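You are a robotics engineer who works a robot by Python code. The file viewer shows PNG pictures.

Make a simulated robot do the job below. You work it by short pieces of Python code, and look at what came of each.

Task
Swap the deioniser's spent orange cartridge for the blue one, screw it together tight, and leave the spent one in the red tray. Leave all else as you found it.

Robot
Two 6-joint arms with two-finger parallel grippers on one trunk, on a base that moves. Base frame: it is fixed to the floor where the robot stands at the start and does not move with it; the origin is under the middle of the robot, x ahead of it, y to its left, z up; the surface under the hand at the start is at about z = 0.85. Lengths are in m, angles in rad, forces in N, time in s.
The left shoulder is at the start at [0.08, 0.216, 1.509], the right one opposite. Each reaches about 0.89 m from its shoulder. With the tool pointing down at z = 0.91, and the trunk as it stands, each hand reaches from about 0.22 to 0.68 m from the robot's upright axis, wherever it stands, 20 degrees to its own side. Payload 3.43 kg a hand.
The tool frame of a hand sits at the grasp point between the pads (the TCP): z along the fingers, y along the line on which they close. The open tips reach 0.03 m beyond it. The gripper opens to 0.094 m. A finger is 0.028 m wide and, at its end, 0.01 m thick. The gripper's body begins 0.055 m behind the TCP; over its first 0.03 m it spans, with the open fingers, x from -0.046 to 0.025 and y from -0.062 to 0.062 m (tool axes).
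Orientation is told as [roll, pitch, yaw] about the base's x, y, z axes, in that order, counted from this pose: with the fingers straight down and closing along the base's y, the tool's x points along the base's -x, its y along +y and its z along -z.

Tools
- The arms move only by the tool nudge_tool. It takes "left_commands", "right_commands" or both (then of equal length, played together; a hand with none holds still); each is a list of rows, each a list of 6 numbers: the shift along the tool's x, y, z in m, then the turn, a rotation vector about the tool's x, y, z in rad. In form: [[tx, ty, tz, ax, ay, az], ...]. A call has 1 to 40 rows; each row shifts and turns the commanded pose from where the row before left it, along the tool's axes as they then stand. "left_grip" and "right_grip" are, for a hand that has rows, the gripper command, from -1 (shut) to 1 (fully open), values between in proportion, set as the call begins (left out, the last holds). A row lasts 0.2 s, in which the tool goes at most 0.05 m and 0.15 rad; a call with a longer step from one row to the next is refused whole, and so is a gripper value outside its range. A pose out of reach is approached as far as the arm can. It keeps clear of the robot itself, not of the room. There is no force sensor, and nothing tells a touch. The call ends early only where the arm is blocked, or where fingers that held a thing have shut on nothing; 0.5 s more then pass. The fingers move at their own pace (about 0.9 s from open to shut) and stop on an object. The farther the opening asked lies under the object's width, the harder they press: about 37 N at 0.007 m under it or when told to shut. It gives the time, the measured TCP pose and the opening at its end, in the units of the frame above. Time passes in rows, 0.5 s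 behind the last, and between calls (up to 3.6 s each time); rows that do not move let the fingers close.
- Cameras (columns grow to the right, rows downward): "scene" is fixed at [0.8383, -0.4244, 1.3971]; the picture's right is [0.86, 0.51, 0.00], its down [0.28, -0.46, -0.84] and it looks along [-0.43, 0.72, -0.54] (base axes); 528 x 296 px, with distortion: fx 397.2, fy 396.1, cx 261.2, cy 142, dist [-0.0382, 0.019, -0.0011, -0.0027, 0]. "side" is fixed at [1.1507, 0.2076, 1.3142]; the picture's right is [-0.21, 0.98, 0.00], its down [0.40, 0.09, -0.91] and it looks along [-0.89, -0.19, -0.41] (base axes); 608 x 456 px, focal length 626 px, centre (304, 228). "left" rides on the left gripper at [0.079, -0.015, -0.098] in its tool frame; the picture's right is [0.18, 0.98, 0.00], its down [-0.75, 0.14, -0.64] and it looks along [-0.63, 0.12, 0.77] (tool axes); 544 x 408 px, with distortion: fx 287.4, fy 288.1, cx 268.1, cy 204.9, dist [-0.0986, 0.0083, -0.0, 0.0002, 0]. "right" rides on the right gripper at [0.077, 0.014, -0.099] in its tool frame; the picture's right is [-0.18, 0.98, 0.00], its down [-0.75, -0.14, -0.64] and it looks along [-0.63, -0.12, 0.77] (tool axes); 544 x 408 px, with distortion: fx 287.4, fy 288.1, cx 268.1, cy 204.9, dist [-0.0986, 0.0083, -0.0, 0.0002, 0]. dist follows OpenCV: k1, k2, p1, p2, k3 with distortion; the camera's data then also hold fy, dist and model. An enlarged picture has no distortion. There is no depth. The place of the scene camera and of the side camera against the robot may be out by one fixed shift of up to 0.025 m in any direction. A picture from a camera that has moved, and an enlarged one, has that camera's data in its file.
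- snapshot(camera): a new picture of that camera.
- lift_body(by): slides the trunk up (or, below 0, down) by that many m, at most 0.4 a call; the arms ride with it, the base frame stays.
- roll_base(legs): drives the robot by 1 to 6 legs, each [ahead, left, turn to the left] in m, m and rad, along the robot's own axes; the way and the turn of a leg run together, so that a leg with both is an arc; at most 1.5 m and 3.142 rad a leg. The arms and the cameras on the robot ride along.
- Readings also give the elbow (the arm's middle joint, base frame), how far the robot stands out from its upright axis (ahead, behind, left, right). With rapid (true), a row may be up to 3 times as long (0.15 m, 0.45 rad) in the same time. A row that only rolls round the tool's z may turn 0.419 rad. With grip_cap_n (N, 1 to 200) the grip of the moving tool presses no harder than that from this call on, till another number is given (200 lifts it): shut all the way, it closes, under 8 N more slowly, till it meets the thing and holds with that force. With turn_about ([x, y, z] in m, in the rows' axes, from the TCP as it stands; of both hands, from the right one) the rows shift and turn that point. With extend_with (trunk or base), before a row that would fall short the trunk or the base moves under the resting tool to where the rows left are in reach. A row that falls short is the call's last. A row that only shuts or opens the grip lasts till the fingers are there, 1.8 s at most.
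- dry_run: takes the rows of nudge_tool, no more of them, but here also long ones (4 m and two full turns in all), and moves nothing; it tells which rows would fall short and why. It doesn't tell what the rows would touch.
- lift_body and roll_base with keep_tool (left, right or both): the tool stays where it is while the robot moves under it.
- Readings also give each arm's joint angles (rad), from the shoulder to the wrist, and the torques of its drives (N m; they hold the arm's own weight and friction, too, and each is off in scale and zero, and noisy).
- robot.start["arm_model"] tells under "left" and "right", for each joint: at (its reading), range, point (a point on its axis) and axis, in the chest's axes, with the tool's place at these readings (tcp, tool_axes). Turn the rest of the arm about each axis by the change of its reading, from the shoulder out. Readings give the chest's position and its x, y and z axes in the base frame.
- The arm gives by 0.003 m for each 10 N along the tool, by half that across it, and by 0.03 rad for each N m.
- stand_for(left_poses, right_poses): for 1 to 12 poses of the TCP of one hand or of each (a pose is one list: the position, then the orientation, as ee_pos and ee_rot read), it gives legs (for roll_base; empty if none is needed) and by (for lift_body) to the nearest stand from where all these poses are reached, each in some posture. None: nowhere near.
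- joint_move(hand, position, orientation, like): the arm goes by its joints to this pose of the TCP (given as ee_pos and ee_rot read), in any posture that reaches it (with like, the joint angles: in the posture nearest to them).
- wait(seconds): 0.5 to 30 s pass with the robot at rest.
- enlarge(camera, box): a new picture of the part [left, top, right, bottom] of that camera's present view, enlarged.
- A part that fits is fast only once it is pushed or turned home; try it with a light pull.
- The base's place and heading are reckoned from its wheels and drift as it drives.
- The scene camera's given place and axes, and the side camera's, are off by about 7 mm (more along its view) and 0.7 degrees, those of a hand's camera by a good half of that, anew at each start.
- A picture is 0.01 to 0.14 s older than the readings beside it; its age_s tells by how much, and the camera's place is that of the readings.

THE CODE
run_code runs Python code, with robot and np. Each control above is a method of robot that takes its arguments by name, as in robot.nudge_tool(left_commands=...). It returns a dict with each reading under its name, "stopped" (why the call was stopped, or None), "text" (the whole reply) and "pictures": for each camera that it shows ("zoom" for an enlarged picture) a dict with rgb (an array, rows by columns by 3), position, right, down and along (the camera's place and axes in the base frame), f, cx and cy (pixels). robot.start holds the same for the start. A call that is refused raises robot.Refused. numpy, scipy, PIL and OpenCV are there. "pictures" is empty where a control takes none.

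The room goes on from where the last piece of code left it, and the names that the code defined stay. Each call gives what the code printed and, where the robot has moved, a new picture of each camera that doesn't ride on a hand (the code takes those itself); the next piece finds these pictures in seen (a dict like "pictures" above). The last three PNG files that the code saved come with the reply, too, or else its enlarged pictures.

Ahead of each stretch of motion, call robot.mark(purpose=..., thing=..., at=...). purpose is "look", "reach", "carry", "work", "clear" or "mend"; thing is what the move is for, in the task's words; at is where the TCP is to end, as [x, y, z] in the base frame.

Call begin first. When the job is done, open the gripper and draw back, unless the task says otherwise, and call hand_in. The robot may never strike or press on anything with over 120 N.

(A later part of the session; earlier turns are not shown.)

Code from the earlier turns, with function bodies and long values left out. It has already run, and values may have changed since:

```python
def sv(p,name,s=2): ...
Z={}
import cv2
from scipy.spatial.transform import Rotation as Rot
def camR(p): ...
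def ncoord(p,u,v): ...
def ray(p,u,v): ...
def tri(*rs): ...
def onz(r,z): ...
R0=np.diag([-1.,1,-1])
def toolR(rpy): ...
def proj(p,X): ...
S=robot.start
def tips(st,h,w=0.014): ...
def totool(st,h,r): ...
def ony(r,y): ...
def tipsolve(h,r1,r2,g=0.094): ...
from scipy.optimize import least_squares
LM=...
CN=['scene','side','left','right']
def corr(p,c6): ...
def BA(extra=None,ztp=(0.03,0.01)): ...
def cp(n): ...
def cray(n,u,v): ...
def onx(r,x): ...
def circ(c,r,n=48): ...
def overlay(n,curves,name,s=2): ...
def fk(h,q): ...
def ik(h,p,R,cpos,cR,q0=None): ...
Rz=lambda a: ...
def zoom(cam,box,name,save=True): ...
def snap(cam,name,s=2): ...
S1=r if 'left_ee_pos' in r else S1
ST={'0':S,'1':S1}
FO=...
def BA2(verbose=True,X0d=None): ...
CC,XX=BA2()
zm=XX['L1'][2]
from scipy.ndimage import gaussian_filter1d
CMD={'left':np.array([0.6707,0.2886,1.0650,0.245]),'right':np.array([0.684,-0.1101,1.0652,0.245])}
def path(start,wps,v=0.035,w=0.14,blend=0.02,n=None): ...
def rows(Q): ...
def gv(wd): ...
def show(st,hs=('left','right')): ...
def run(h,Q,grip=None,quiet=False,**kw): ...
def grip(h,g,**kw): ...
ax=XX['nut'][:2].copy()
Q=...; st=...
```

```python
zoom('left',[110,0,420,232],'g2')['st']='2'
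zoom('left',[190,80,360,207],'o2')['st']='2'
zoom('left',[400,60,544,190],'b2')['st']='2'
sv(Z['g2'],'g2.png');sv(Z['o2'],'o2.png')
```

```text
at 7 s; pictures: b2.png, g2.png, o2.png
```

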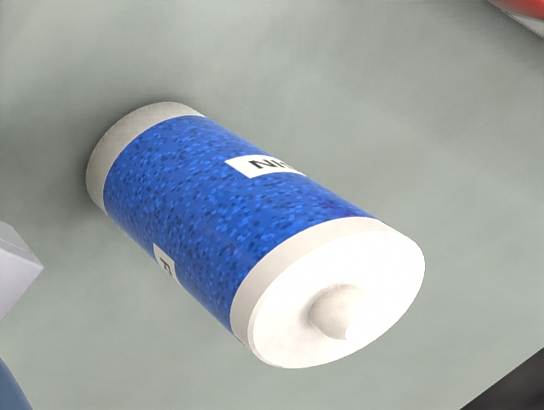

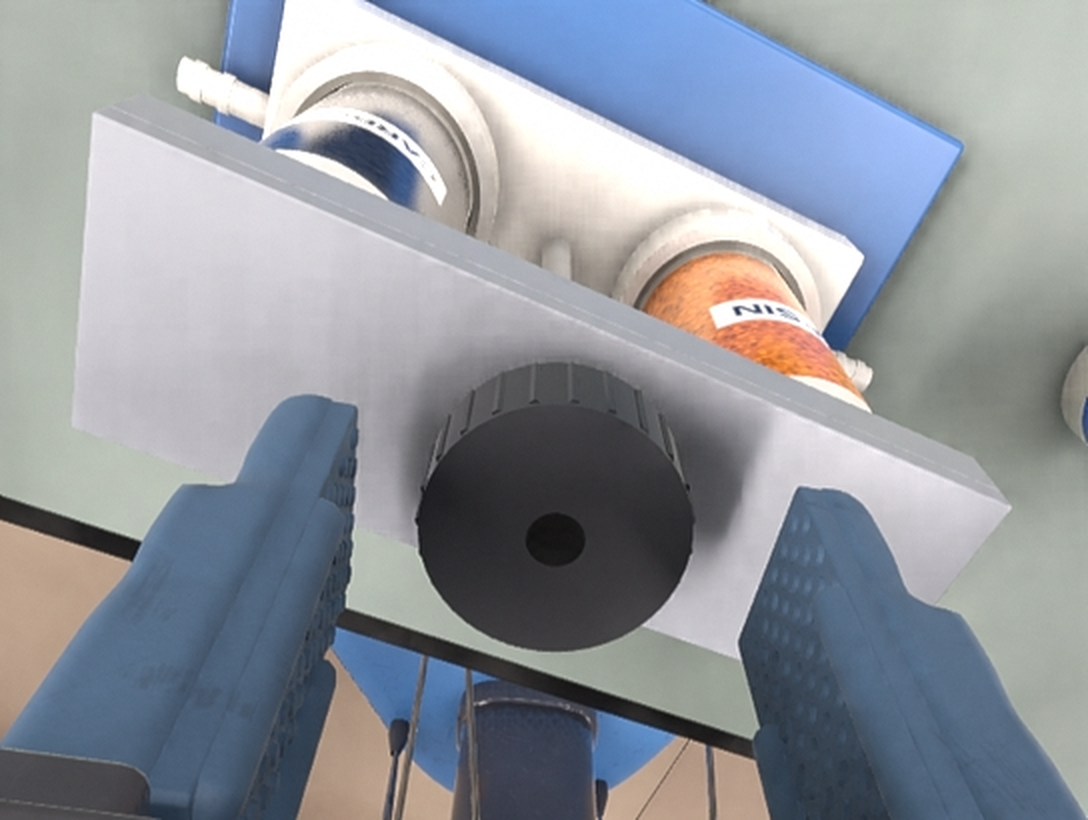

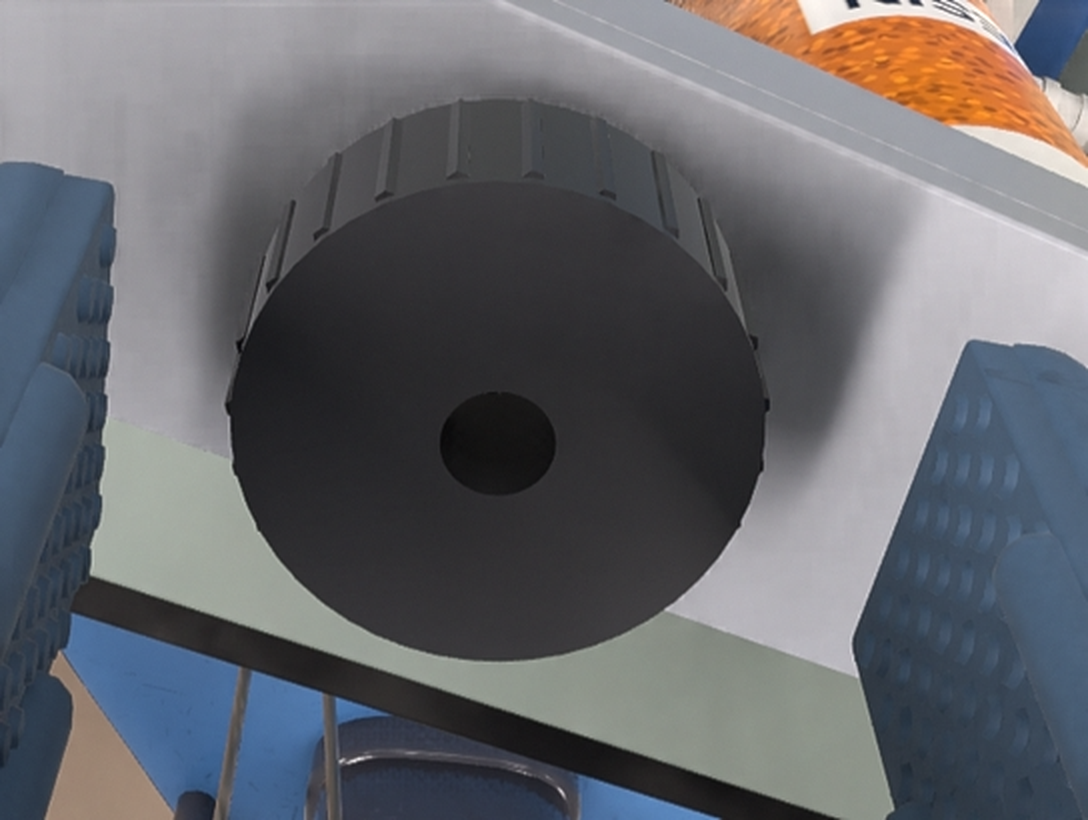

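```python
LM['wNL']=[o for o in LM['wNL'] if o[0]!='g1']
LM['hFL']+=[('g2',46,56.5)];LM['hNL']+=[('g2',36,213)];LM['hFR']+=[('g2',506,253.5)];LM['nut']+=[('o2',249,221)];LM['pFR']+=[('g2',481.5,73)];LM['wFR']+=[('g2',432,128.5)]
FO=[f for f in FO if f[0]!='o']+[('o',353,130,'0','left',1,-1)]
FO+=[('o2',57,91,'2','left',1,-1),('o2',484,169,'2','left',1,1),('o2',426,321,'2','left',-1,1),('s2',143.5,265,'2','left',1,1),('s2',161.5,210,'2','left',-1,1),('s2',415,271,'2','left',1,-1)]
import inspect
CC,XX=BA2()
```

```text
pNR i1 [0.1897 3.1574]
bR a [-0.7162 -3.2468]
hNL b [2.8143 0.9941]
F p [-4.2148  4.5866]
F t [0.7962 3.79  ]
F j1 [-3.9198  1.0906]
F o [ 3.0904 10.6717]
F o2 [ 8.2978 -8.012 ]
F o2 [  0.835  -10.6255]
F o2 [ 0.8836 -8.9045]
F s2 [-4.5225  0.4045]
cost 53.070652502827606 T [-0.0012  0.0044  0.0106]
{('0', 'left'): array([ 0.0002, -0.0008, -0.0001,  0.0002, -0.0004, -0.0001]), ('0', 'right'): array([-0.0002,  0.0008, -0.    ,  0.0004,  0.0006,  0.0017]), ('1', 'left'): array([ 0.0001, -0.0018, -0.    , -0.0007,  0.0001, -0.0001]), ('1', 'right'): array([-0.0003,  0.0001,  0.0001, -0.0001, -0.0004,  0.0001]), ('2', 'left'): array([ 0.0003,  0.0005,  0.0001,  0.0002, -0.0002,  0.0003])}
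scene [ 0.0073  0.013   0.0257  0.0083 -0.0112  0.0107]
side [ 0.0115  0.0197  0.0155  0.0014 -0.0093 -0.0114]
left [-0.0005  0.0082  0.0157  0.0012 -0.0007  0.0016]
right [ 0.0001 -0.0044  0.0129  0.0023  0.0037 -0.0012]
L1 [0.5434 0.2782 0.8593]
L2 [0.545  0.4071 0.8595]
L3 [0.5746 0.4068 0.8594]
L4 [0.573  0.278  0.8591]
pNR [ 0.6331 -0.0108  0.8704]
pNL [0.6337 0.1881 0.8704]
pFL [0.7636 0.1861 0.8704]
pFR [ 0.7615 -0.0106  0.8705]
wNR [0.666  0.0071 0.893 ]
wFR [0.7291 0.0067 0.8924]
wNL [0.6673 0.1695 0.8934]
wFL [0.7304 0.1696 0.8919]
bR [ 0.6965 -0.0192  0.8837]
bL [0.6991 0.1934 0.8832]
blue [ 0.726  -0.1113  0.9896]
nut [0.6983 0.088  1.0569]
hFR [0.7202 0.0133 1.0328]
hNR [0.6749 0.0142 1.0329]
hNL [0.6765 0.1633 1.0328]
hFL [0.7221 0.1625 1.0328]
at 7 s; pictures: none, as the robot has not moved
```

```python
for n in ['Pleft','o','l1','g1','l2','o2','Pright','r1']:
    p=Z[n];h=p['cam'];st=ST[p['st']];R=toolR(st[h+'_ee_rot'])
    print(n,R.T@(p['position']-np.array(st[h+'_ee_pos'])),Rot.from_matrix(R.T@camR(p)).as_rotvec())
for k,st in ST.items():
    for h in('left','right'):
        a,b=fk(h,st[h+'_joint angles']);cR=np.array(st['chest axes']).T
        print(k,h,np.array(st['chest position'])+cR@a,st[h+'_ee_pos'])
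```

```text
Pleft [ 0.0797 -0.0156 -0.0971] [-0.5784 -0.4803  1.3266]
o [ 0.0797 -0.0156 -0.0971] [-0.5784 -0.4803  1.3266]
l1 [ 0.0804 -0.0149 -0.0956] [-0.5801 -0.4832  1.3259]
g1 [ 0.0804 -0.0149 -0.0956] [-0.5801 -0.4832  1.3259]
l2 [ 0.0787 -0.0161 -0.0976] [-0.5822 -0.4843  1.325 ]
o2 [ 0.0787 -0.0161 -0.0976] [-0.5822 -0.4843  1.325 ]
Pright [ 0.0762  0.0143 -0.0988] [-0.507  -0.6115  1.6766]
r1 [ 0.078   0.0137 -0.1006] [-0.5095 -0.6076  1.6745]
0 left [0.5969 0.253  1.0644] [0.5974, 0.2526, 1.0645]
0 right [ 0.5127 -0.1385  1.0641] [0.5128, -0.1387, 1.0648]
1 left [0.6703 0.2886 1.0644] [0.6707, 0.2892, 1.0651]
1 right [ 0.6842 -0.1121  1.0657] [0.684, -0.1106, 1.0651]
2 left [0.6995 0.0864 1.0875] [0.7005, 0.0862, 1.0862]
2 right [ 0.6844 -0.1133  1.0659] [0.6865, -0.1121, 1.0654]
at 7 s; pictures: none, as the robot has not moved
```

```python
p=snap('right','r2',0);p['st']='2'
print(p['position'],Z['r1']['position'],p['along'],Z['r1']['along'])
MT={}
for h,ns in [('left',['Pleft','l1','l2']),('right',['Pright','r1','r2'])]:
    ts=[];rs=[]
    for n in ns:
        p=Z[n];st=ST[p['st']];R=toolR(st[h+'_ee_rot']);ts.append(R.T@(p['position']-np.array(st[h+'_ee_pos'])));rs.append(R.T@camR(p))
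    MT[h]=(np.mean(ts,0),Rot.from_matrix(rs).mean().as_matrix());print(h,MT[h][0])
def campose(p):
    t,Rc=MT[p['cam']];R=camR(p)@Rc.T;return np.array(p['position'])-R@t,R
def handpic(p,pos,R,C=None):
    t,Rc=MT[p['cam']];q=dict(p);q['position']=pos+R@t;q['right'],q['down'],q['along']=(R@Rc).T
    return corr(q,(C or CC)[p['cam']])
for n in ['Pleft','l1','l2','Pright','r1','r2']:
    a,R=campose(Z[n]);print(n,a,Rot.from_matrix(R@R0).as_euler('xyz'))
def BA3(verbose=True):
    names=list(LM)
    keys=sorted(set([(Z[n]['st'],Z[n]['cam']) for k in LM for n,_,_ in LM[k] if Z[n]['cam'] in('left','right')]+[(f[3],f[4]) for f in FO]));nk=len(keys)
    RD={}
    for s_,h in keys:
        ps=[np.array(ST[s_][h+'_ee_pos'])];Rs=[toolR(ST[s_][h+'_ee_rot'])]
        for p in Z.values():
            if p.get('cam')==h and p.get('st')==s_:
                a,R=campose(p);ps.append(a);Rs.append(R);break
        RD[(s_,h)]=(np.mean(ps,0),Rot.from_matrix(Rs).mean().as_matrix())
    X0=[XX[k] if k in XX else tri(*[ray(cp(n),u,v) for n,u,v in LM[k]])[0] for k in names]
    x0=np.r_[np.ravel([CC[c] for c in CN]),0.0135,[-0.001,0.0044,0.0106],np.zeros(6*nk),np.ravel(X0)]
    PO={}
    def res(x,pr=False):
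        C=dict(zip(CN,x[:24].reshape(4,6)));w=x[24];T=x[25:28];N=dict(zip(keys,x[28:28+6*nk].reshape(-1,6)));X=dict(zip(names,x[28+6*nk:].reshape(-1,3)));r=[];cache={}
        for s_,h in keys:
            p0,Rr=RD[(s_,h)];n=N[(s_,h)]
            p=p0+n[:3];R=Rot.from_rotvec(n[3:]).as_matrix()@Rr
            if s_=='0': p=Rz(T[2])@(p-[.7,0,0])+[.7+T[0],T[1],0];R=Rz(T[2])@R
            PO[(s_,h)]=(p,R);r+=list(n[:3]/0.0008)+list(n[3:]/0.0015)
        def pp(n):
            if n not in cache:
                c=Z[n]['cam'];cache[n]=handpic(Z[n],*PO[(Z[n]['st'],c)],C) if c in('left','right') else corr(Z[n],C[c])
            return cache[n]
        for k in names:
            for n,u,v in LM[k]:
                e=proj(pp(n),X[k])[0]-[u,v];r+=list(e/(1.0 if k[0] in 'hLn' else 2))
                if pr and np.abs(e).max()>2.5: print(k,n,e)
        for n,u,v,s_,h,sx,sy in FO:
            p,R=PO[(s_,h)]
            e=proj(pp(n),p+R@[sx*w,sy*ST[s_][h+'_grip_width']/2,0.03])[0]-[u,v];r+=list(e/(2 if Z[n]['cam'] in('left','right') else 1.5))
            if pr and np.abs(e).max()>2.5: print('F',n,e)
        for c in CN:
            s=0.02 if c in('scene','side') else 0.01
            r+=list(C[c][:3]/s)+list(C[c][3:]/(0.012 if c in('scene','side') else 0.008))
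        r+=[(w-0.0137)/0.0005]+list(T/0.02)
        for grp in [['L1','L2','L3','L4'],['pNR','pNL','pFL','pFR'],['hFR','hNR','hNL','hFL']]:
            zs=np.array([X[k][2] for k in grp]);r+=list((zs-zs.mean())/0.0003)
        return np.array(r)
    s=least_squares(res,x0,loss='soft_l1',x_scale=0.01,max_nfev=25);res(s.x,True)
    print('cost',s.cost,'T',s.x[25:28],'w',s.x[24])
    for k in keys: print(k,PO[k][0],Rot.from_matrix(PO[k][1]@R0).as_euler('xyz'))
    C=dict(zip(CN,s.x[:24].reshape(4,6)));X=dict(zip(names,s.x[28+6*nk:].reshape(-1,3)))
    if verbose:
        for c in C:print(c,C[c])
        for i,k in enumerate(names):print(k,X[k])
    return C,X,dict(PO)
CC,XX,PO=BA3()
```

```text
[ 0.607  -0.1165  1.1639] [ 0.605  -0.1158  1.1657] [ 0.6412  0.0388 -0.7665] [ 0.6414  0.0392 -0.7661]
left [ 0.0796 -0.0155 -0.0968]
right [ 0.0775  0.0143 -0.0993]
Pleft [0.5971 0.2525 1.0646] [ 0.0001  0.0028 -0.0001]
l1 [0.6698 0.2896 1.064 ] [-0.0004  0.0006  0.2457]
l2 [0.6993 0.0865 1.0872] [-0.0017 -0.0044 -2.9536]
Pright [ 0.5141 -0.139   1.0644] [-0.0013  0.0005 -0.0011]
r1 [ 0.6836 -0.111   1.0664] [-0.0013  0.001   0.2453]
r2 [ 0.6855 -0.1117  1.0645] [-0.0013  0.0015  0.2448]
bR a [-0.514  -2.7478]
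F t [-0.042   3.4906]
F o2 [3.472  0.4811]
F o2 [-2.5763  0.0333]
cost 34.1709904666546 T [-0.0008  0.0041  0.0075] w 0.013568831412156063
('0', 'left') [0.5946 0.2537 1.0645] [0.0002 0.0015 0.0074]
('0', 'right') [ 0.5136 -0.1339  1.0647] [-0.0007  0.0011  0.0079]
('1', 'left') [0.6703 0.2858 1.0646] [-0.0004  0.0005  0.2454]
('1', 'right') [ 0.6835 -0.1092  1.0658] [-0.0021  0.0008  0.2451]
('2', 'left') [0.7001 0.0864 1.0866] [-0.0019 -0.0031 -2.9539]
scene [ 0.0082  0.0114  0.0289  0.0059 -0.0106  0.0103]
side [ 0.0095  0.0182  0.0187 -0.0014 -0.0068 -0.0098]
left [-0.0009  0.0081  0.0161 -0.0004  0.0019 -0.0006]
right [-0.     -0.0037  0.0139  0.0015  0.0033  0.0005]
L1 [0.5453 0.2769 0.8603]
L2 [0.5469 0.4052 0.8603]
L3 [0.5763 0.4048 0.8603]
L4 [0.5747 0.2766 0.8601]
pNR [ 0.6344 -0.0102  0.8721]
pNL [0.635  0.1873 0.8721]
pFL [0.7642 0.1853 0.8721]
pFR [ 0.7619 -0.0102  0.8721]
wNR [0.6672 0.0075 0.8945]
wFR [0.7297 0.0069 0.8942]
wNL [0.6688 0.1687 0.8951]
wFL [0.7312 0.1687 0.8935]
bR [ 0.6975 -0.0186  0.8854]
bL [0.7    0.1922 0.8847]
blue [ 0.7263 -0.11    0.9908]
nut [0.6993 0.0877 1.0577]
hFR [0.7208 0.0135 1.0337]
hNR [0.6758 0.0142 1.0337]
hNL [0.6775 0.1619 1.0335]
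hFL [0.7226 0.1613 1.0336]
at 7 s; pictures: none, as the robot has not moved
```

```python
W0={k:{h:ST[k][h+'_grip_width'] for h in('left','right')} for k in ST}
for off in (0.0010,0.0016):
    for k in ST:
        ST[k]=dict(ST[k])
        for h in('left','right'): ST[k][h+'_grip_width']=W0[k][h]+off
    CC,XX,PO=BA3(False);print(off,XX['nut'],np.linalg.norm(XX['hFR']-XX['hFL']),np.linalg.norm(XX['hFR']-XX['hNR']),XX['L1'],XX['blue'])
```

```text
bR a [-0.5174 -2.7915]
F t [0.1299 3.4944]
cost 23.067140927483813 T [-0.002   0.0044  0.0072] w 0.013703066867625355
('0', 'left') [0.5937 0.2556 1.0644] [0.0002 0.0014 0.0072]
('0', 'right') [ 0.5122 -0.1353  1.0647] [-0.0007  0.0012  0.0076]
('1', 'left') [0.6702 0.2881 1.0646] [-0.0004  0.0005  0.2455]
('1', 'right') [ 0.6836 -0.1105  1.0658] [-0.0021  0.0008  0.2449]
('2', 'left') [0.7002 0.0868 1.0867] [-0.002  -0.0031 -2.9539]
0.001 [0.6994 0.0881 1.0578] 0.14909785891567925 0.04545302242579156 [0.5439 0.2791 0.8587] [ 0.7267 -0.1113  0.9904]
bR a [-0.5278 -2.7402]
F t [0.3936 3.3764]
cost 20.491186338078855 T [-0.0025  0.0046  0.0072] w 0.01377565967933661
('0', 'left') [0.5933 0.2565 1.0644] [0.0002 0.0014 0.0071]
('0', 'right') [ 0.5117 -0.1357  1.0648] [-0.0007  0.0012  0.0076]
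('1', 'left') [0.6701 0.2891 1.0646] [-0.0002  0.0005  0.2457]
('1', 'right') [ 0.6837 -0.111   1.0658] [-0.0021  0.0008  0.2448]
('2', 'left') [0.7002 0.0869 1.0866] [-0.0021 -0.0031 -2.954 ]
0.0016 [0.6995 0.0883 1.0579] 0.14968264106116244 0.04565427555162697 [0.5432 0.2802 0.8579] [ 0.7269 -0.1118  0.9902]
at 7 s; pictures: none, as the robot has not moved
```

```python
zm=XX['L1'][2];ax=XX['nut'][:2].copy()
CMD['left']=np.array([0.7002,0.0869,1.0866,-2.954])
st=run('left',path(CMD['left'],[[*ax,1.069,-2.954]],n=3))
st=grip('left',-1)
zoom('side',[190,190,360,317],'s3')
robot.mark(purpose="work",thing="unscrew the deioniser's thumb nut",at=[float(ax[0]),float(ax[1]),1.072])
def roll(h,d,step=0.40,**kw):
    Q=path(CMD[h],[CMD[h]+[0,0,0,d]],w=step);return run(h,Q,**kw)
st=roll('left',0.25,step=0.15)
zoom('side',[150,230,400,456],'a3');zoom('side',[222,230,322,305],'f3')
```

```text
t 8.6 stopped None chest [0.1532, -0.1032, 1.5095]
left [0.6997, 0.0896, 1.0699] [0.0, -0.004, -2.953] w 0.0599 cmd [ 0.6995  0.0883  1.069  -2.954 ] 
  q [-0.316, 0.511, 0.0, 1.377, -0.002, -1.894, -2.882] tau [0.14, 17.11, -0.56, 7.61, -0.01, -0.03, 0.04]
t 9.6 stopped None chest [0.1547, -0.1041, 1.5077]
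left [0.6995, 0.0888, 1.0701] [-0.001, -0.005, -2.948] w 0.0381 cmd [ 0.6995  0.0883  1.069  -2.954 ] 
  q [-0.316, 0.51, 0.0, 1.381, 0.0, -1.895, -2.876] tau [1.61, 18.29, -0.57, 7.52, -0.65, -0.22, 0.12]
t 10.7 stopped None chest [0.1543, -0.104, 1.5078]
left [0.6996, 0.0887, 1.0701] [-0.001, -0.006, -2.702] w 0.0381 cmd [ 0.6995  0.0883  1.069  -2.704 ] 
  q [-0.318, 0.51, 0.0, 1.379, 0.002, -1.894, -2.63] tau [1.58, 17.27, -0.46, 6.95, -0.41, -0.24, 0.09]
at 11 s; pictures: scene, side, s3.png, a3.png, f3.png
```

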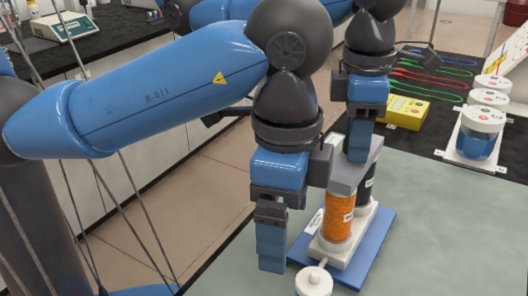

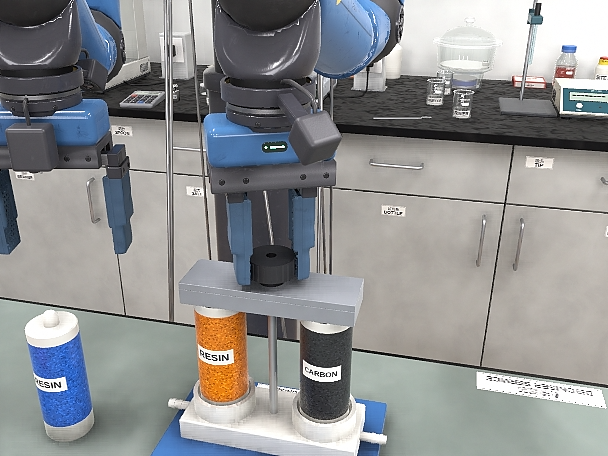

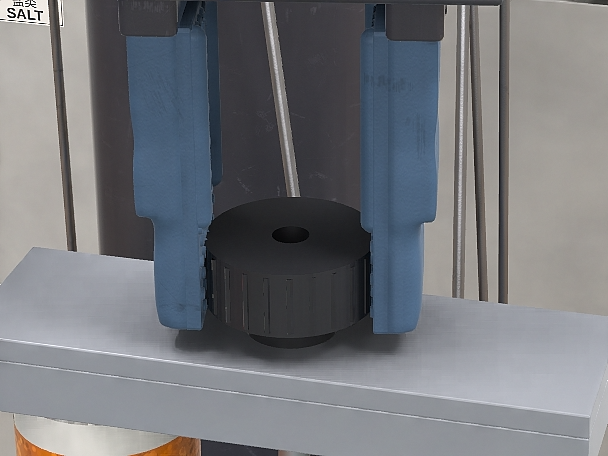

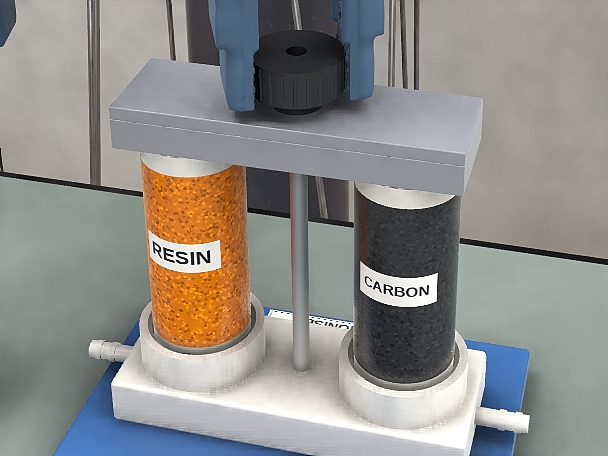

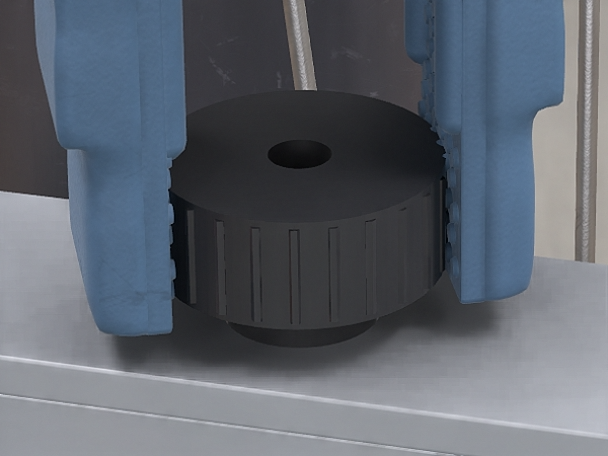

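```python
def rollQ(start,d,dz0=0.,dz1=0.,step=0.40):
    s=np.sign(d);a=abs(d);e=0.145
    n=int(np.ceil((a-2*e-2*0.28)/step));steps=[e,0.28]+[(a-2*e-0.56)/n]*n+[0.28,e]
    Q=[np.array(start,float)]
    for i,t in enumerate(steps): Q.append(Q[-1]+[0,0,dz0 if i==0 else dz1 if i==len(steps)-1 else 0,s*t])
    return np.array(Q)
Q=rollQ(CMD['left'],2.85-CMD['left'][3],0.001,0.001);Q[1:,1]-=0.0003
st=run('left',Q)
zoom('side',[222,230,322,305],'f4');zoom('left',[190,100,360,227],'o4')
```

```text
t 14.2 stopped None chest [0.1546, -0.104, 1.5077]
left [0.6994, 0.089, 1.0701] [-0.002, -0.001, 2.854] w 0.0381 cmd [0.6995 0.088  1.071  2.85  ] 
  q [-0.318, 0.508, 0.0, 1.388, -0.002, -1.895, 2.927] tau [1.67, 17.5, -0.53, 7.41, -0.4, -0.2, 0.11]
at 14 s; pictures: scene, side, f4.png, o4.png
```

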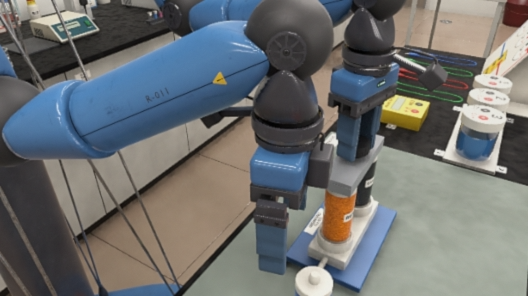

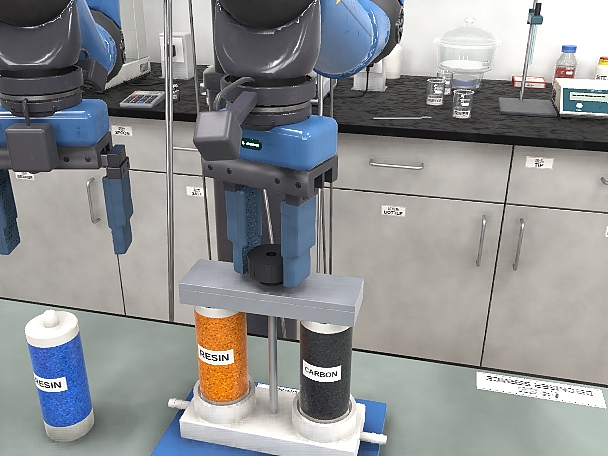

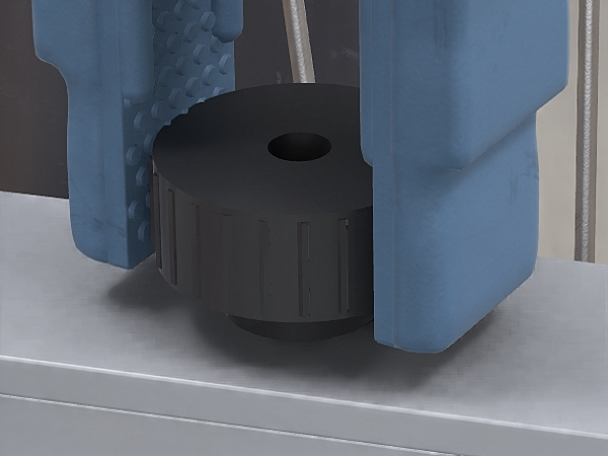

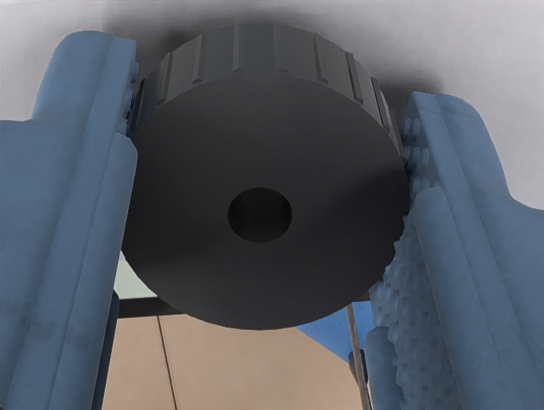

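```python
p=zoom('left',[245,147,297,186],'o5',False)
a=p['rgb'].astype(float);a=np.clip((a/ max(1,np.percentile(a,90)))**0.8*255,0,255);sv(cv2.GaussianBlur(a,(0,0),1.5),'o5.png',1)
def nutz(n,u,v):
    o,d=cray(n,u,v);t=((ax-o[:2])@d[:2])/(d[:2]@d[:2]);return o+t*d
print(nutz('f',299.5,154),nutz('f4',299.5,146.3))
```

```text
[0.6995 0.0883 1.0579] [0.6995 0.0883 1.0591]
at 14 s; pictures: o5.png
```

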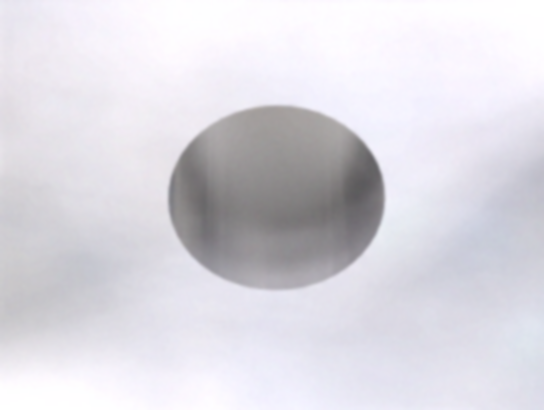

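```python
def holez(name):
    p=zoom('side',[222,230,322,305],name);g=cv2.GaussianBlur(p['rgb'].astype(np.float32).mean(2),(0,0),1)
    T=np.zeros((44,84),np.float32);cv2.ellipse(T,((41.5,21.5),(63,29),0),-1,-1)
    r=cv2.matchTemplate(g[20:230,230:356],T,cv2.TM_CCOEFF_NORMED);_,m,_,(i,j)=cv2.minMaxLoc(r)
    dj=0.5*(r[j-1,i]-r[j+1,i])/(r[j-1,i]-2*r[j,i]+r[j+1,i])
    u,v=230+i+42,20+j+dj+22;z=nutz(name,u,v);print('hole',u,round(v,1),round(m,2),z,'rise mm',round((z[2]-1.0579)*1e3,2));return z
holez('f4')
YA,YB=-2.98,2.85
def unscrew(zg,lift):
    grip('left',gv(0.054),quiet=True)
    st=run('left',rollQ(CMD['left'],YA-CMD['left'][3],zg-CMD['left'][2],0),quiet=True)
    st=grip('left',-1)
    return run('left',rollQ(CMD['left'],YB-YA,lift/2,lift/2))
st=unscrew(1.0695,0.003)
holez('f5')
```

```text
hole 299 147.1 0.92 [0.6995 0.0882 1.059 ] rise mm 1.11
t 20.1 stopped None chest [0.1541, -0.103, 1.5085]
left [0.6993, 0.0878, 1.0718] [0.0, -0.004, -2.976] w 0.0386 cmd [ 0.6995  0.088   1.0695 -2.98  ] 
  q [-0.316, 0.511, 0.0, 1.381, 0.0, -1.895, -2.902] tau [1.05, 17.1, -0.47, 6.96, -0.6, -0.2, 0.09]
t 23.9 stopped None chest [0.1557, -0.1028, 1.509]
left [0.6982, 0.0885, 1.0729] [0.001, 0.0, 2.854] w 0.0386 cmd [0.6995 0.088  1.0725 2.85  ] 
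  q [-0.318, 0.508, 0.0, 1.393, 0.0, -1.901, 2.929] tau [1.0, 18.57, -0.47, 8.52, -0.35, -0.58, 0.09]
hole 299 139.4 0.92 [0.6995 0.0882 1.0602] rise mm 2.28
at 24 s; pictures: scene, side, f4.png, f5.png
```

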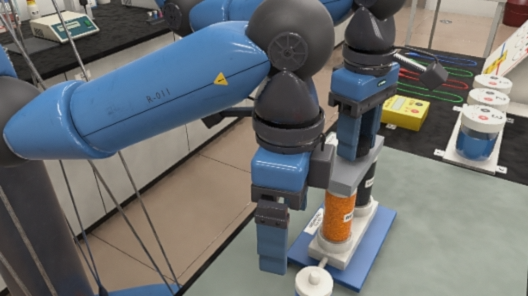

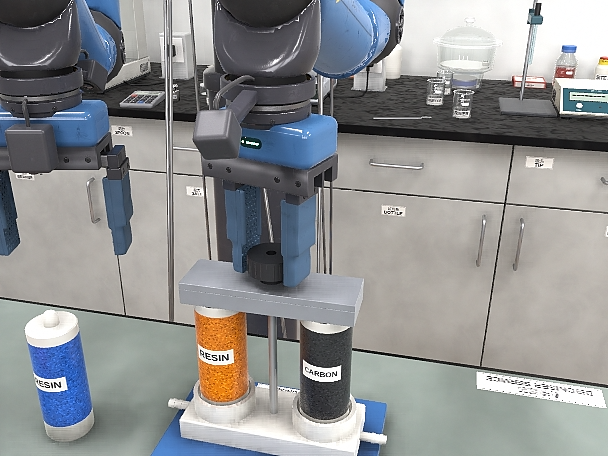

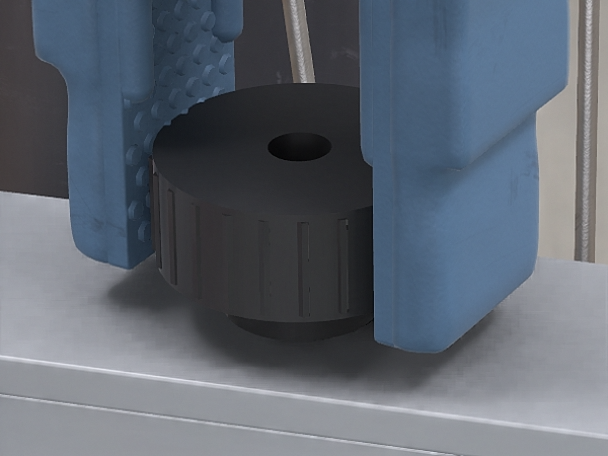

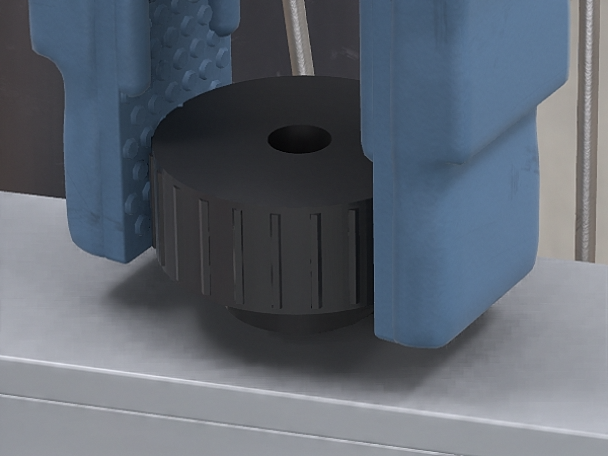

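```python
st=unscrew(1.0708,0.003)
holez('f6')
```

```text
t 29.8 stopped None chest [0.1539, -0.1027, 1.5094]
left [0.6985, 0.0887, 1.072] [0.003, -0.003, -2.975] w 0.0389 cmd [ 0.6995  0.088   1.0708 -2.98  ] 
  q [-0.316, 0.508, 0.0, 1.389, 0.005, -1.899, -2.902] tau [1.4, 17.87, -0.51, 8.15, -0.7, -0.11, 0.0]
t 33.6 stopped None chest [0.155, -0.1011, 1.51]
left [0.6988, 0.0886, 1.0717] [0.005, -0.001, 2.853] w 0.0389 cmd [0.6995 0.088  1.0738 2.85  ] 
  q [-0.316, 0.508, 0.0, 1.395, 0.002, -1.904, 2.925] tau [0.83, 21.41, -0.67, 9.2, -0.26, 0.33, 0.07]
hole 299 131.6 0.91 [0.6995 0.0882 1.0614] rise mm 3.46
at 34 s; pictures: scene, side, f6.png
```

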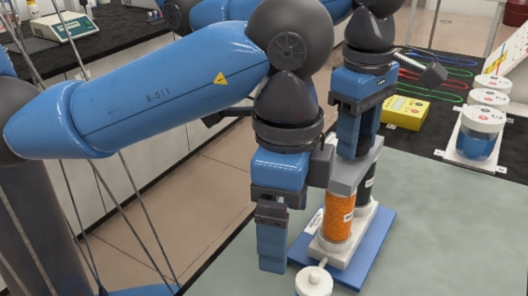

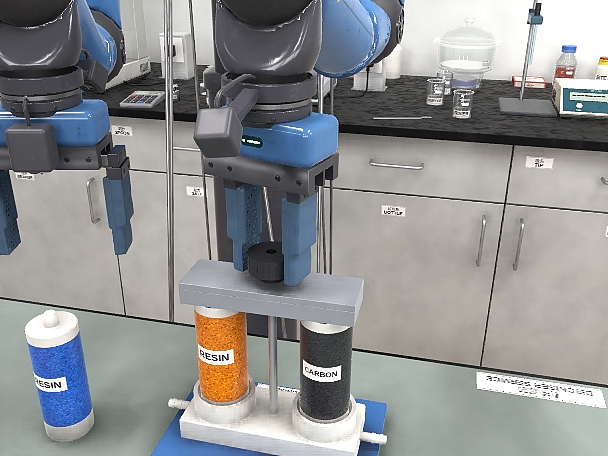

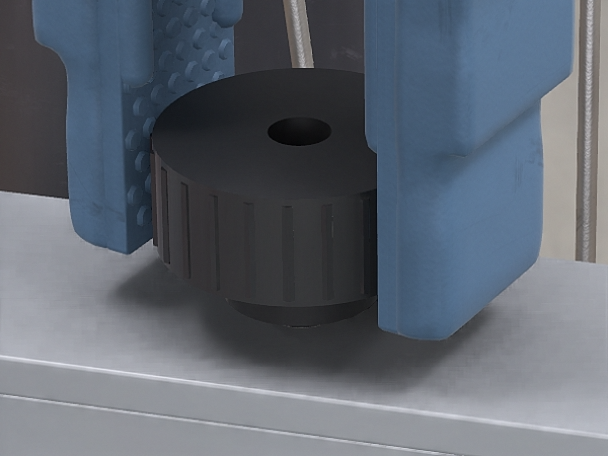

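```python
st=unscrew(1.0720,0.003)
holez('f7')
```

```text
t 39.2 stopped None chest [0.1531, -0.1025, 1.5078]
left [0.6994, 0.0881, 1.0729] [-0.001, -0.002, -2.976] w 0.0388 cmd [ 0.6995  0.088   1.072  -2.98  ] 
  q [-0.319, 0.51, 0.0, 1.391, -0.002, -1.901, -2.902] tau [0.57, 18.93, -0.51, 7.92, -0.15, 0.19, 0.03]
t 43.0 stopped None chest [0.154, -0.1021, 1.5092]
left [0.6977, 0.0891, 1.0733] [-0.002, -0.001, 2.854] w 0.0388 cmd [0.6995 0.088  1.075  2.85  ] 
  q [-0.318, 0.508, 0.0, 1.398, -0.002, -1.906, 2.925] tau [1.46, 20.08, -0.5, 8.4, -0.55, -0.07, 0.12]
hole 300 124.1 0.91 [0.6995 0.0884 1.0625] rise mm 4.59
at 43 s; pictures: scene, side, f7.png
```

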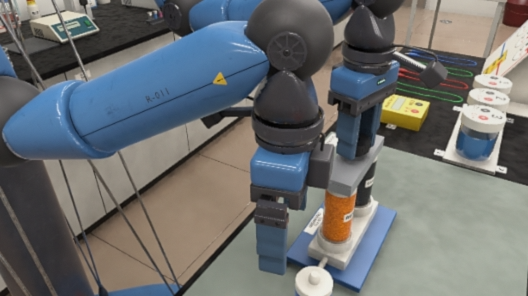

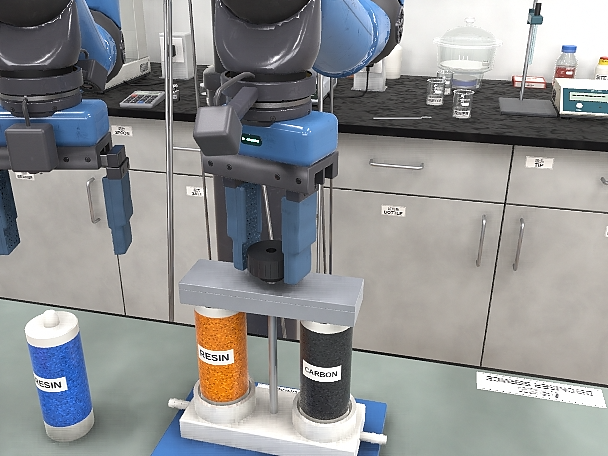

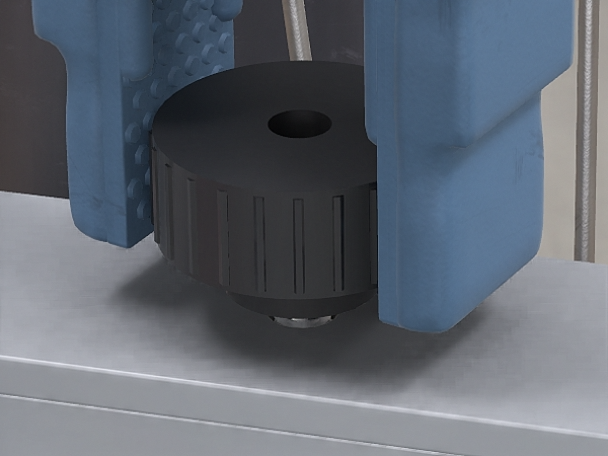

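```python
zprev=1.0625;nst=4
for i in range(2):
    st=unscrew(zprev+0.0106,0.003);nst+=1
    z=holez('f8')[2];d=z-zprev;zprev=z
    if abs(d-0.00116)>0.0003: print('changed',d);break
```

```text
t 48.5 stopped None chest [0.1544, -0.1025, 1.509]
left [0.7001, 0.0884, 1.0748] [0.004, -0.002, -2.98] w 0.0386 cmd [ 0.6995  0.088   1.0731 -2.98  ] 
  q [-0.314, 0.511, 0.0, 1.389, 0.003, -1.904, -2.909] tau [1.76, 16.46, -0.41, 7.1, -0.53, -0.22, 0.02]
t 52.4 stopped None chest [0.1548, -0.1022, 1.509]
left [0.6987, 0.0884, 1.0762] [-0.003, -0.003, 2.86] w 0.0386 cmd [0.6995 0.088  1.0761 2.85  ] 
  q [-0.318, 0.511, 0.0, 1.401, -0.002, -1.913, 2.93] tau [1.01, 17.82, -0.37, 7.2, 0.01, -0.02, 0.01]
hole 302 103.3 0.9 [0.6994 0.0887 1.0656] rise mm 7.74
changed 0.00313906728595037
at 52 s; pictures: scene, side, f8.png
```

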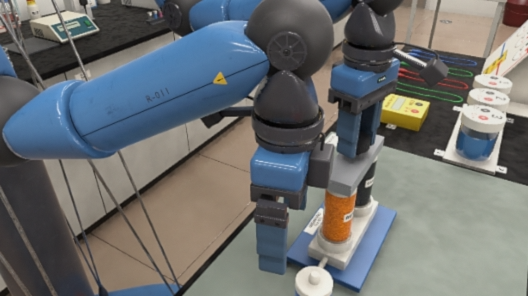

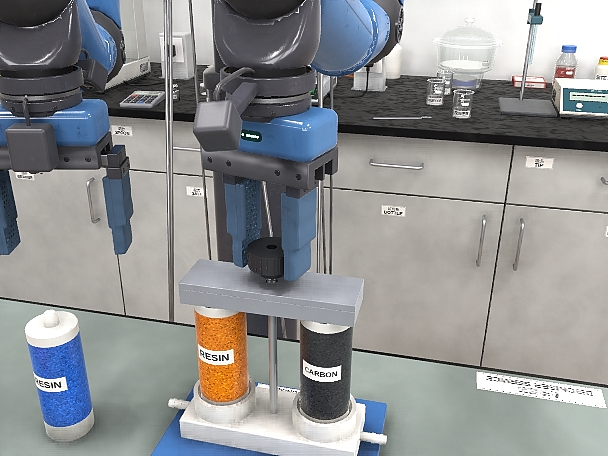

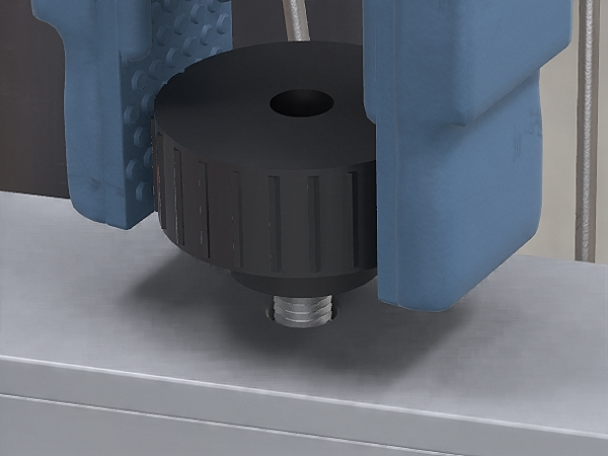

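```python
NUTOFF=CMD['left'].copy()
robot.mark(purpose="carry",thing="deioniser's thumb nut",at=[0.685,0.28,1.092])
st=run('left',path(CMD['left'],[[0.6995,0.088,1.096,YB],[0.685,0.28,1.092,YB]],v=0.028,blend=0.012))
zoom('side',[222,230,322,305],'f9')
YR=np.pi/2-0.012
robot.mark(purpose="reach",thing="deioniser's head plate",at=[0.6995,0.088,1.0455])
CMD['right']=np.array([0.6845,-0.1115,1.0655,0.245])
Q=path(CMD['right'],[[0.688,-0.05,1.085,0.75],[0.6995,0.088,1.085,YR],[0.6995,0.088,1.070,YR]],v=0.03,w=0.145)
st=run('right',Q,grip=gv(0.068));ST['3']=dict(st);ST['3']['right_grip_width']+=0.0016
snap('right','r3')['st']='3';zoom('side',[190,190,360,317],'s3')
```

```text
t 54.6 stopped None chest [0.1541, -0.1018, 1.5079]
left [0.6821, 0.2797, 1.0927] [0.002, 0.0, 2.856] w 0.0386 cmd [0.685 0.28  1.092 2.85 ] 
  q [0.054, 0.538, 0.0, 1.405, 0.0, -1.943, 2.557] tau [0.12, 17.72, -0.53, 7.56, -0.07, 0.06, 0.04]
t 57.3 stopped None chest [0.1542, -0.1023, 1.5079]
right [0.701, 0.0863, 1.0674] [0.003, 0.004, 1.561] w 0.068 cmd [0.6995 0.088  1.07   1.5588] 
  q [-0.492, 0.641, 0.0, 1.152, -0.002, -1.796, -0.824] tau [0.02, 23.65, -0.07, 4.49, 0.01, 0.08, 0.05]
at 57 s; pictures: scene, side, f9.png, r3.png, s3.png
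```

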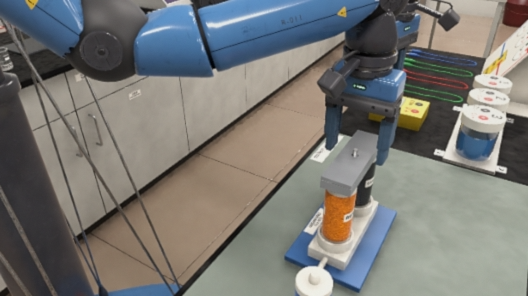

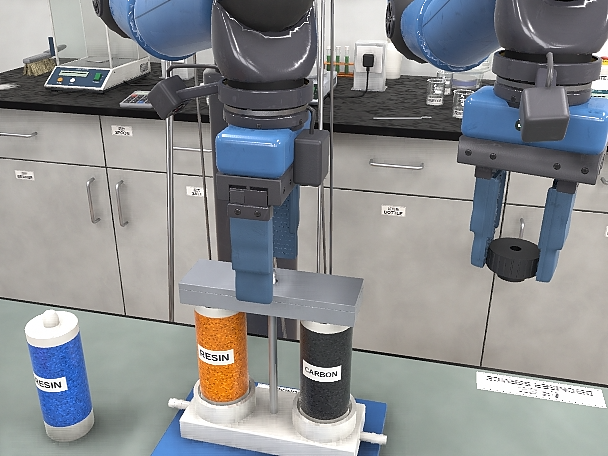

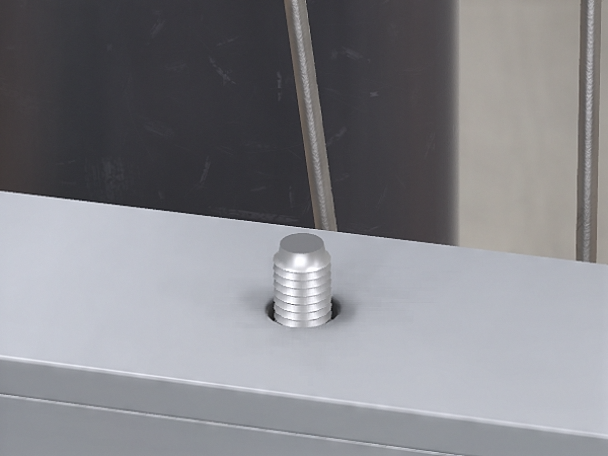

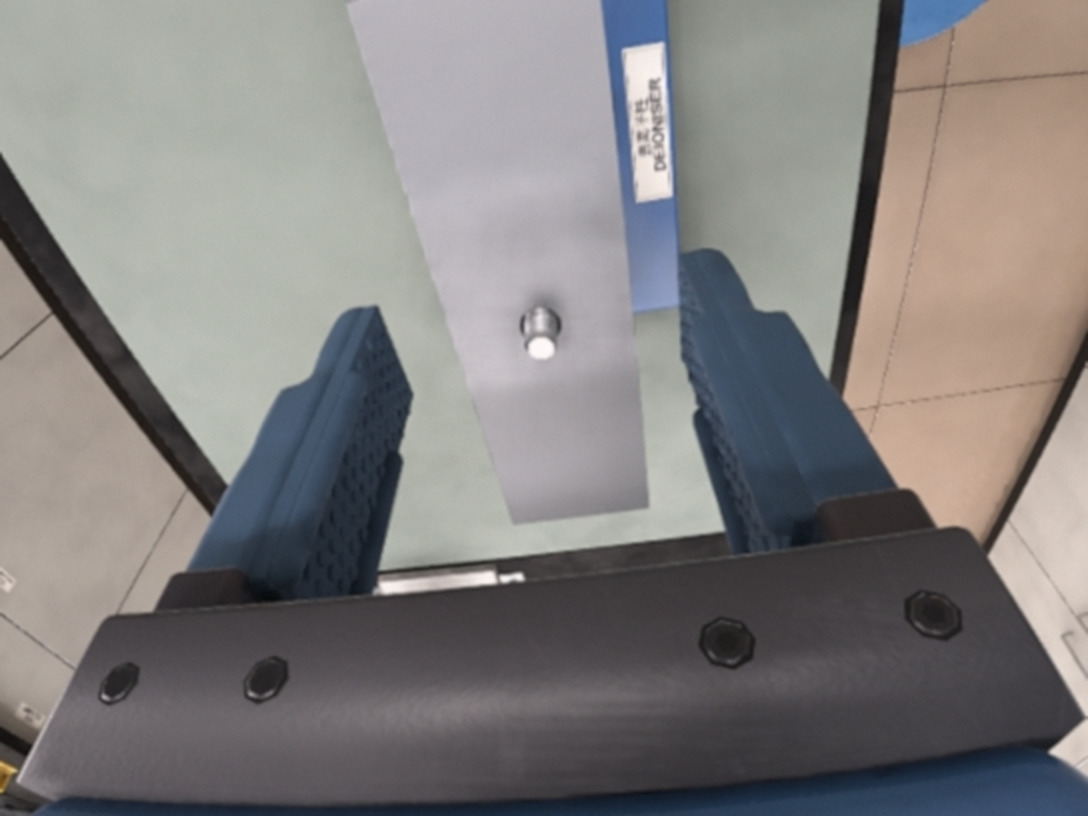

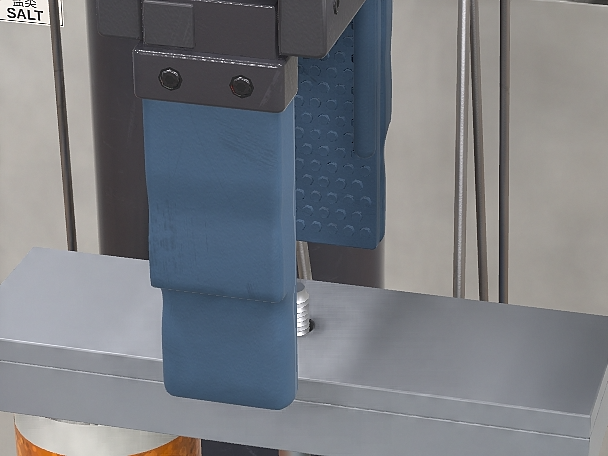

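```python
zoom('right',[170,110,370,275],'o3')['st']='3';sv(Z['o3'],'o3.png');zoom('scene',[305,115,405,190],'c3');sv(Z['c3'],'c3.png')
print('rod top',nutz('f9',301,243))
```

```text
rod top [0.6995 0.0883 1.0442]
at 57 s; pictures: o3.png, c3.png
```

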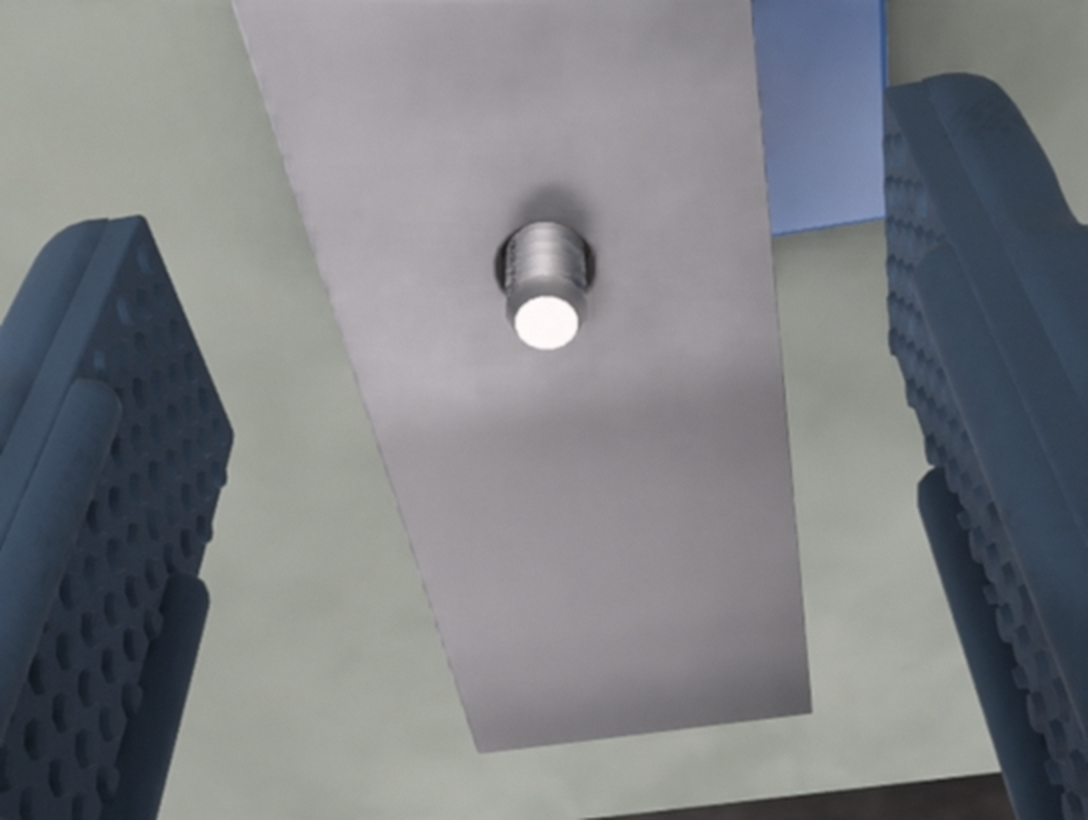

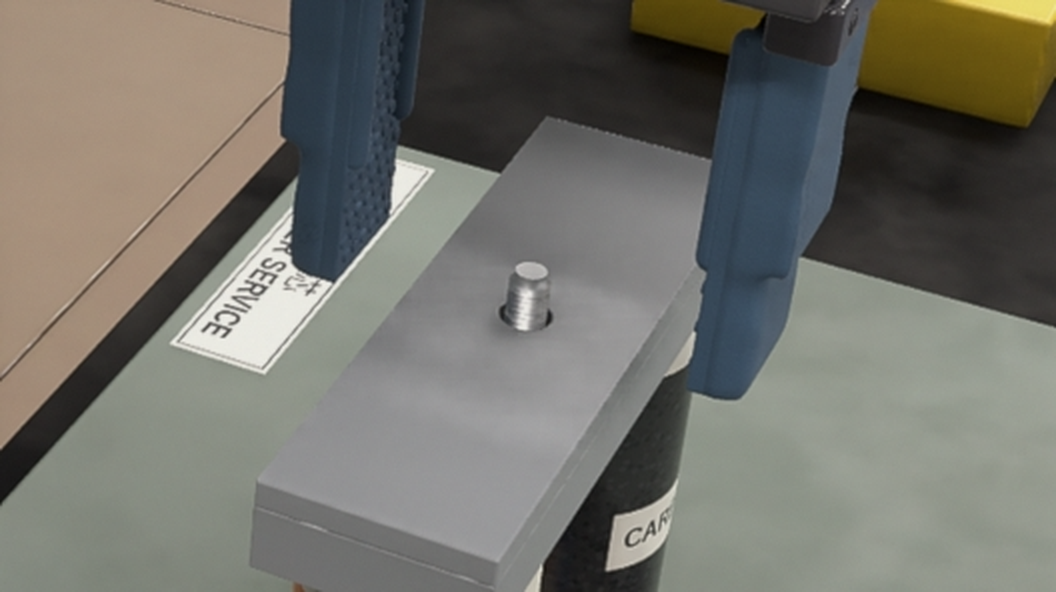

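```python
LM['nrod']=[('f9',301,243),('c3',266,135.5),('o3',273.3,161)];XX['nrod']=np.array([*ax,1.0442])
LM['hFL']+=[('o3',239.5,376.5)];LM['hNL']+=[('o3',406,356.5),('c3',273.5,58)];LM['hNR']+=[('c3',128.5,240.5)];LM['hFR']+=[('c3',250,281)]
FO+=[('o3',72,107,'3','right',1,-1),('o3',117.5,217,'3','right',-1,-1),('o3',442.5,44,'3','right',1,1),('c3',167.5,141,'3','right',1,1),('c3',344.5,195.5,'3','right',1,-1),('s3',377,250,'3','right',-1,1)]
CC,XX,PO=BA3(False)
for k in ['nut','nrod','hFR','hNR','hNL','hFL','blue','L1']:print(k,XX[k])
d=(XX['hFL']+XX['hNL']-XX['hFR']-XX['hNR']);print('yaw',np.arctan2(d[1],d[0]))
print('head bottom',onx(cray('b',559,341),XX['hFL'][0]),onx(cray('b',29,269),XX['hFR'][0]))
```

```text
pNR i1 [0.2683 2.5614]
bR a [-0.5459 -2.7646]
F t [0.5169 3.7011]
cost 22.225986907655432 T [-0.0024  0.0045  0.007 ] w 0.013772666760519562
('0', 'left') [0.5934 0.2564 1.0644] [0.0002 0.0014 0.0069]
('0', 'right') [ 0.5118 -0.1357  1.0647] [-0.0007  0.0012  0.0074]
('1', 'left') [0.6702 0.289  1.0645] [-0.0002  0.0005  0.2456]
('1', 'right') [ 0.6837 -0.1111  1.0657] [-0.0021  0.0008  0.2447]
('2', 'left') [0.7002 0.0869 1.0866] [-0.0021 -0.0031 -2.9539]
('3', 'right') [0.7009 0.0866 1.0686] [0.0024 0.0048 1.5601]
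nut [0.6995 0.0882 1.0579]
nrod [0.6996 0.0882 1.0442]
hFR [0.7215 0.0132 1.0337]
hNR [0.6758 0.014  1.0337]
hNL [0.6774 0.1634 1.0335]
hFL [0.7232 0.1628 1.0336]
blue [ 0.727  -0.1118  0.9902]
L1 [0.5433 0.2802 0.8579]
yaw 1.5598917126223537
head bottom [0.7232 0.1628 1.0141] [0.7215 0.0127 1.0138]
at 57 s; pictures: none, as the robot has not moved
```

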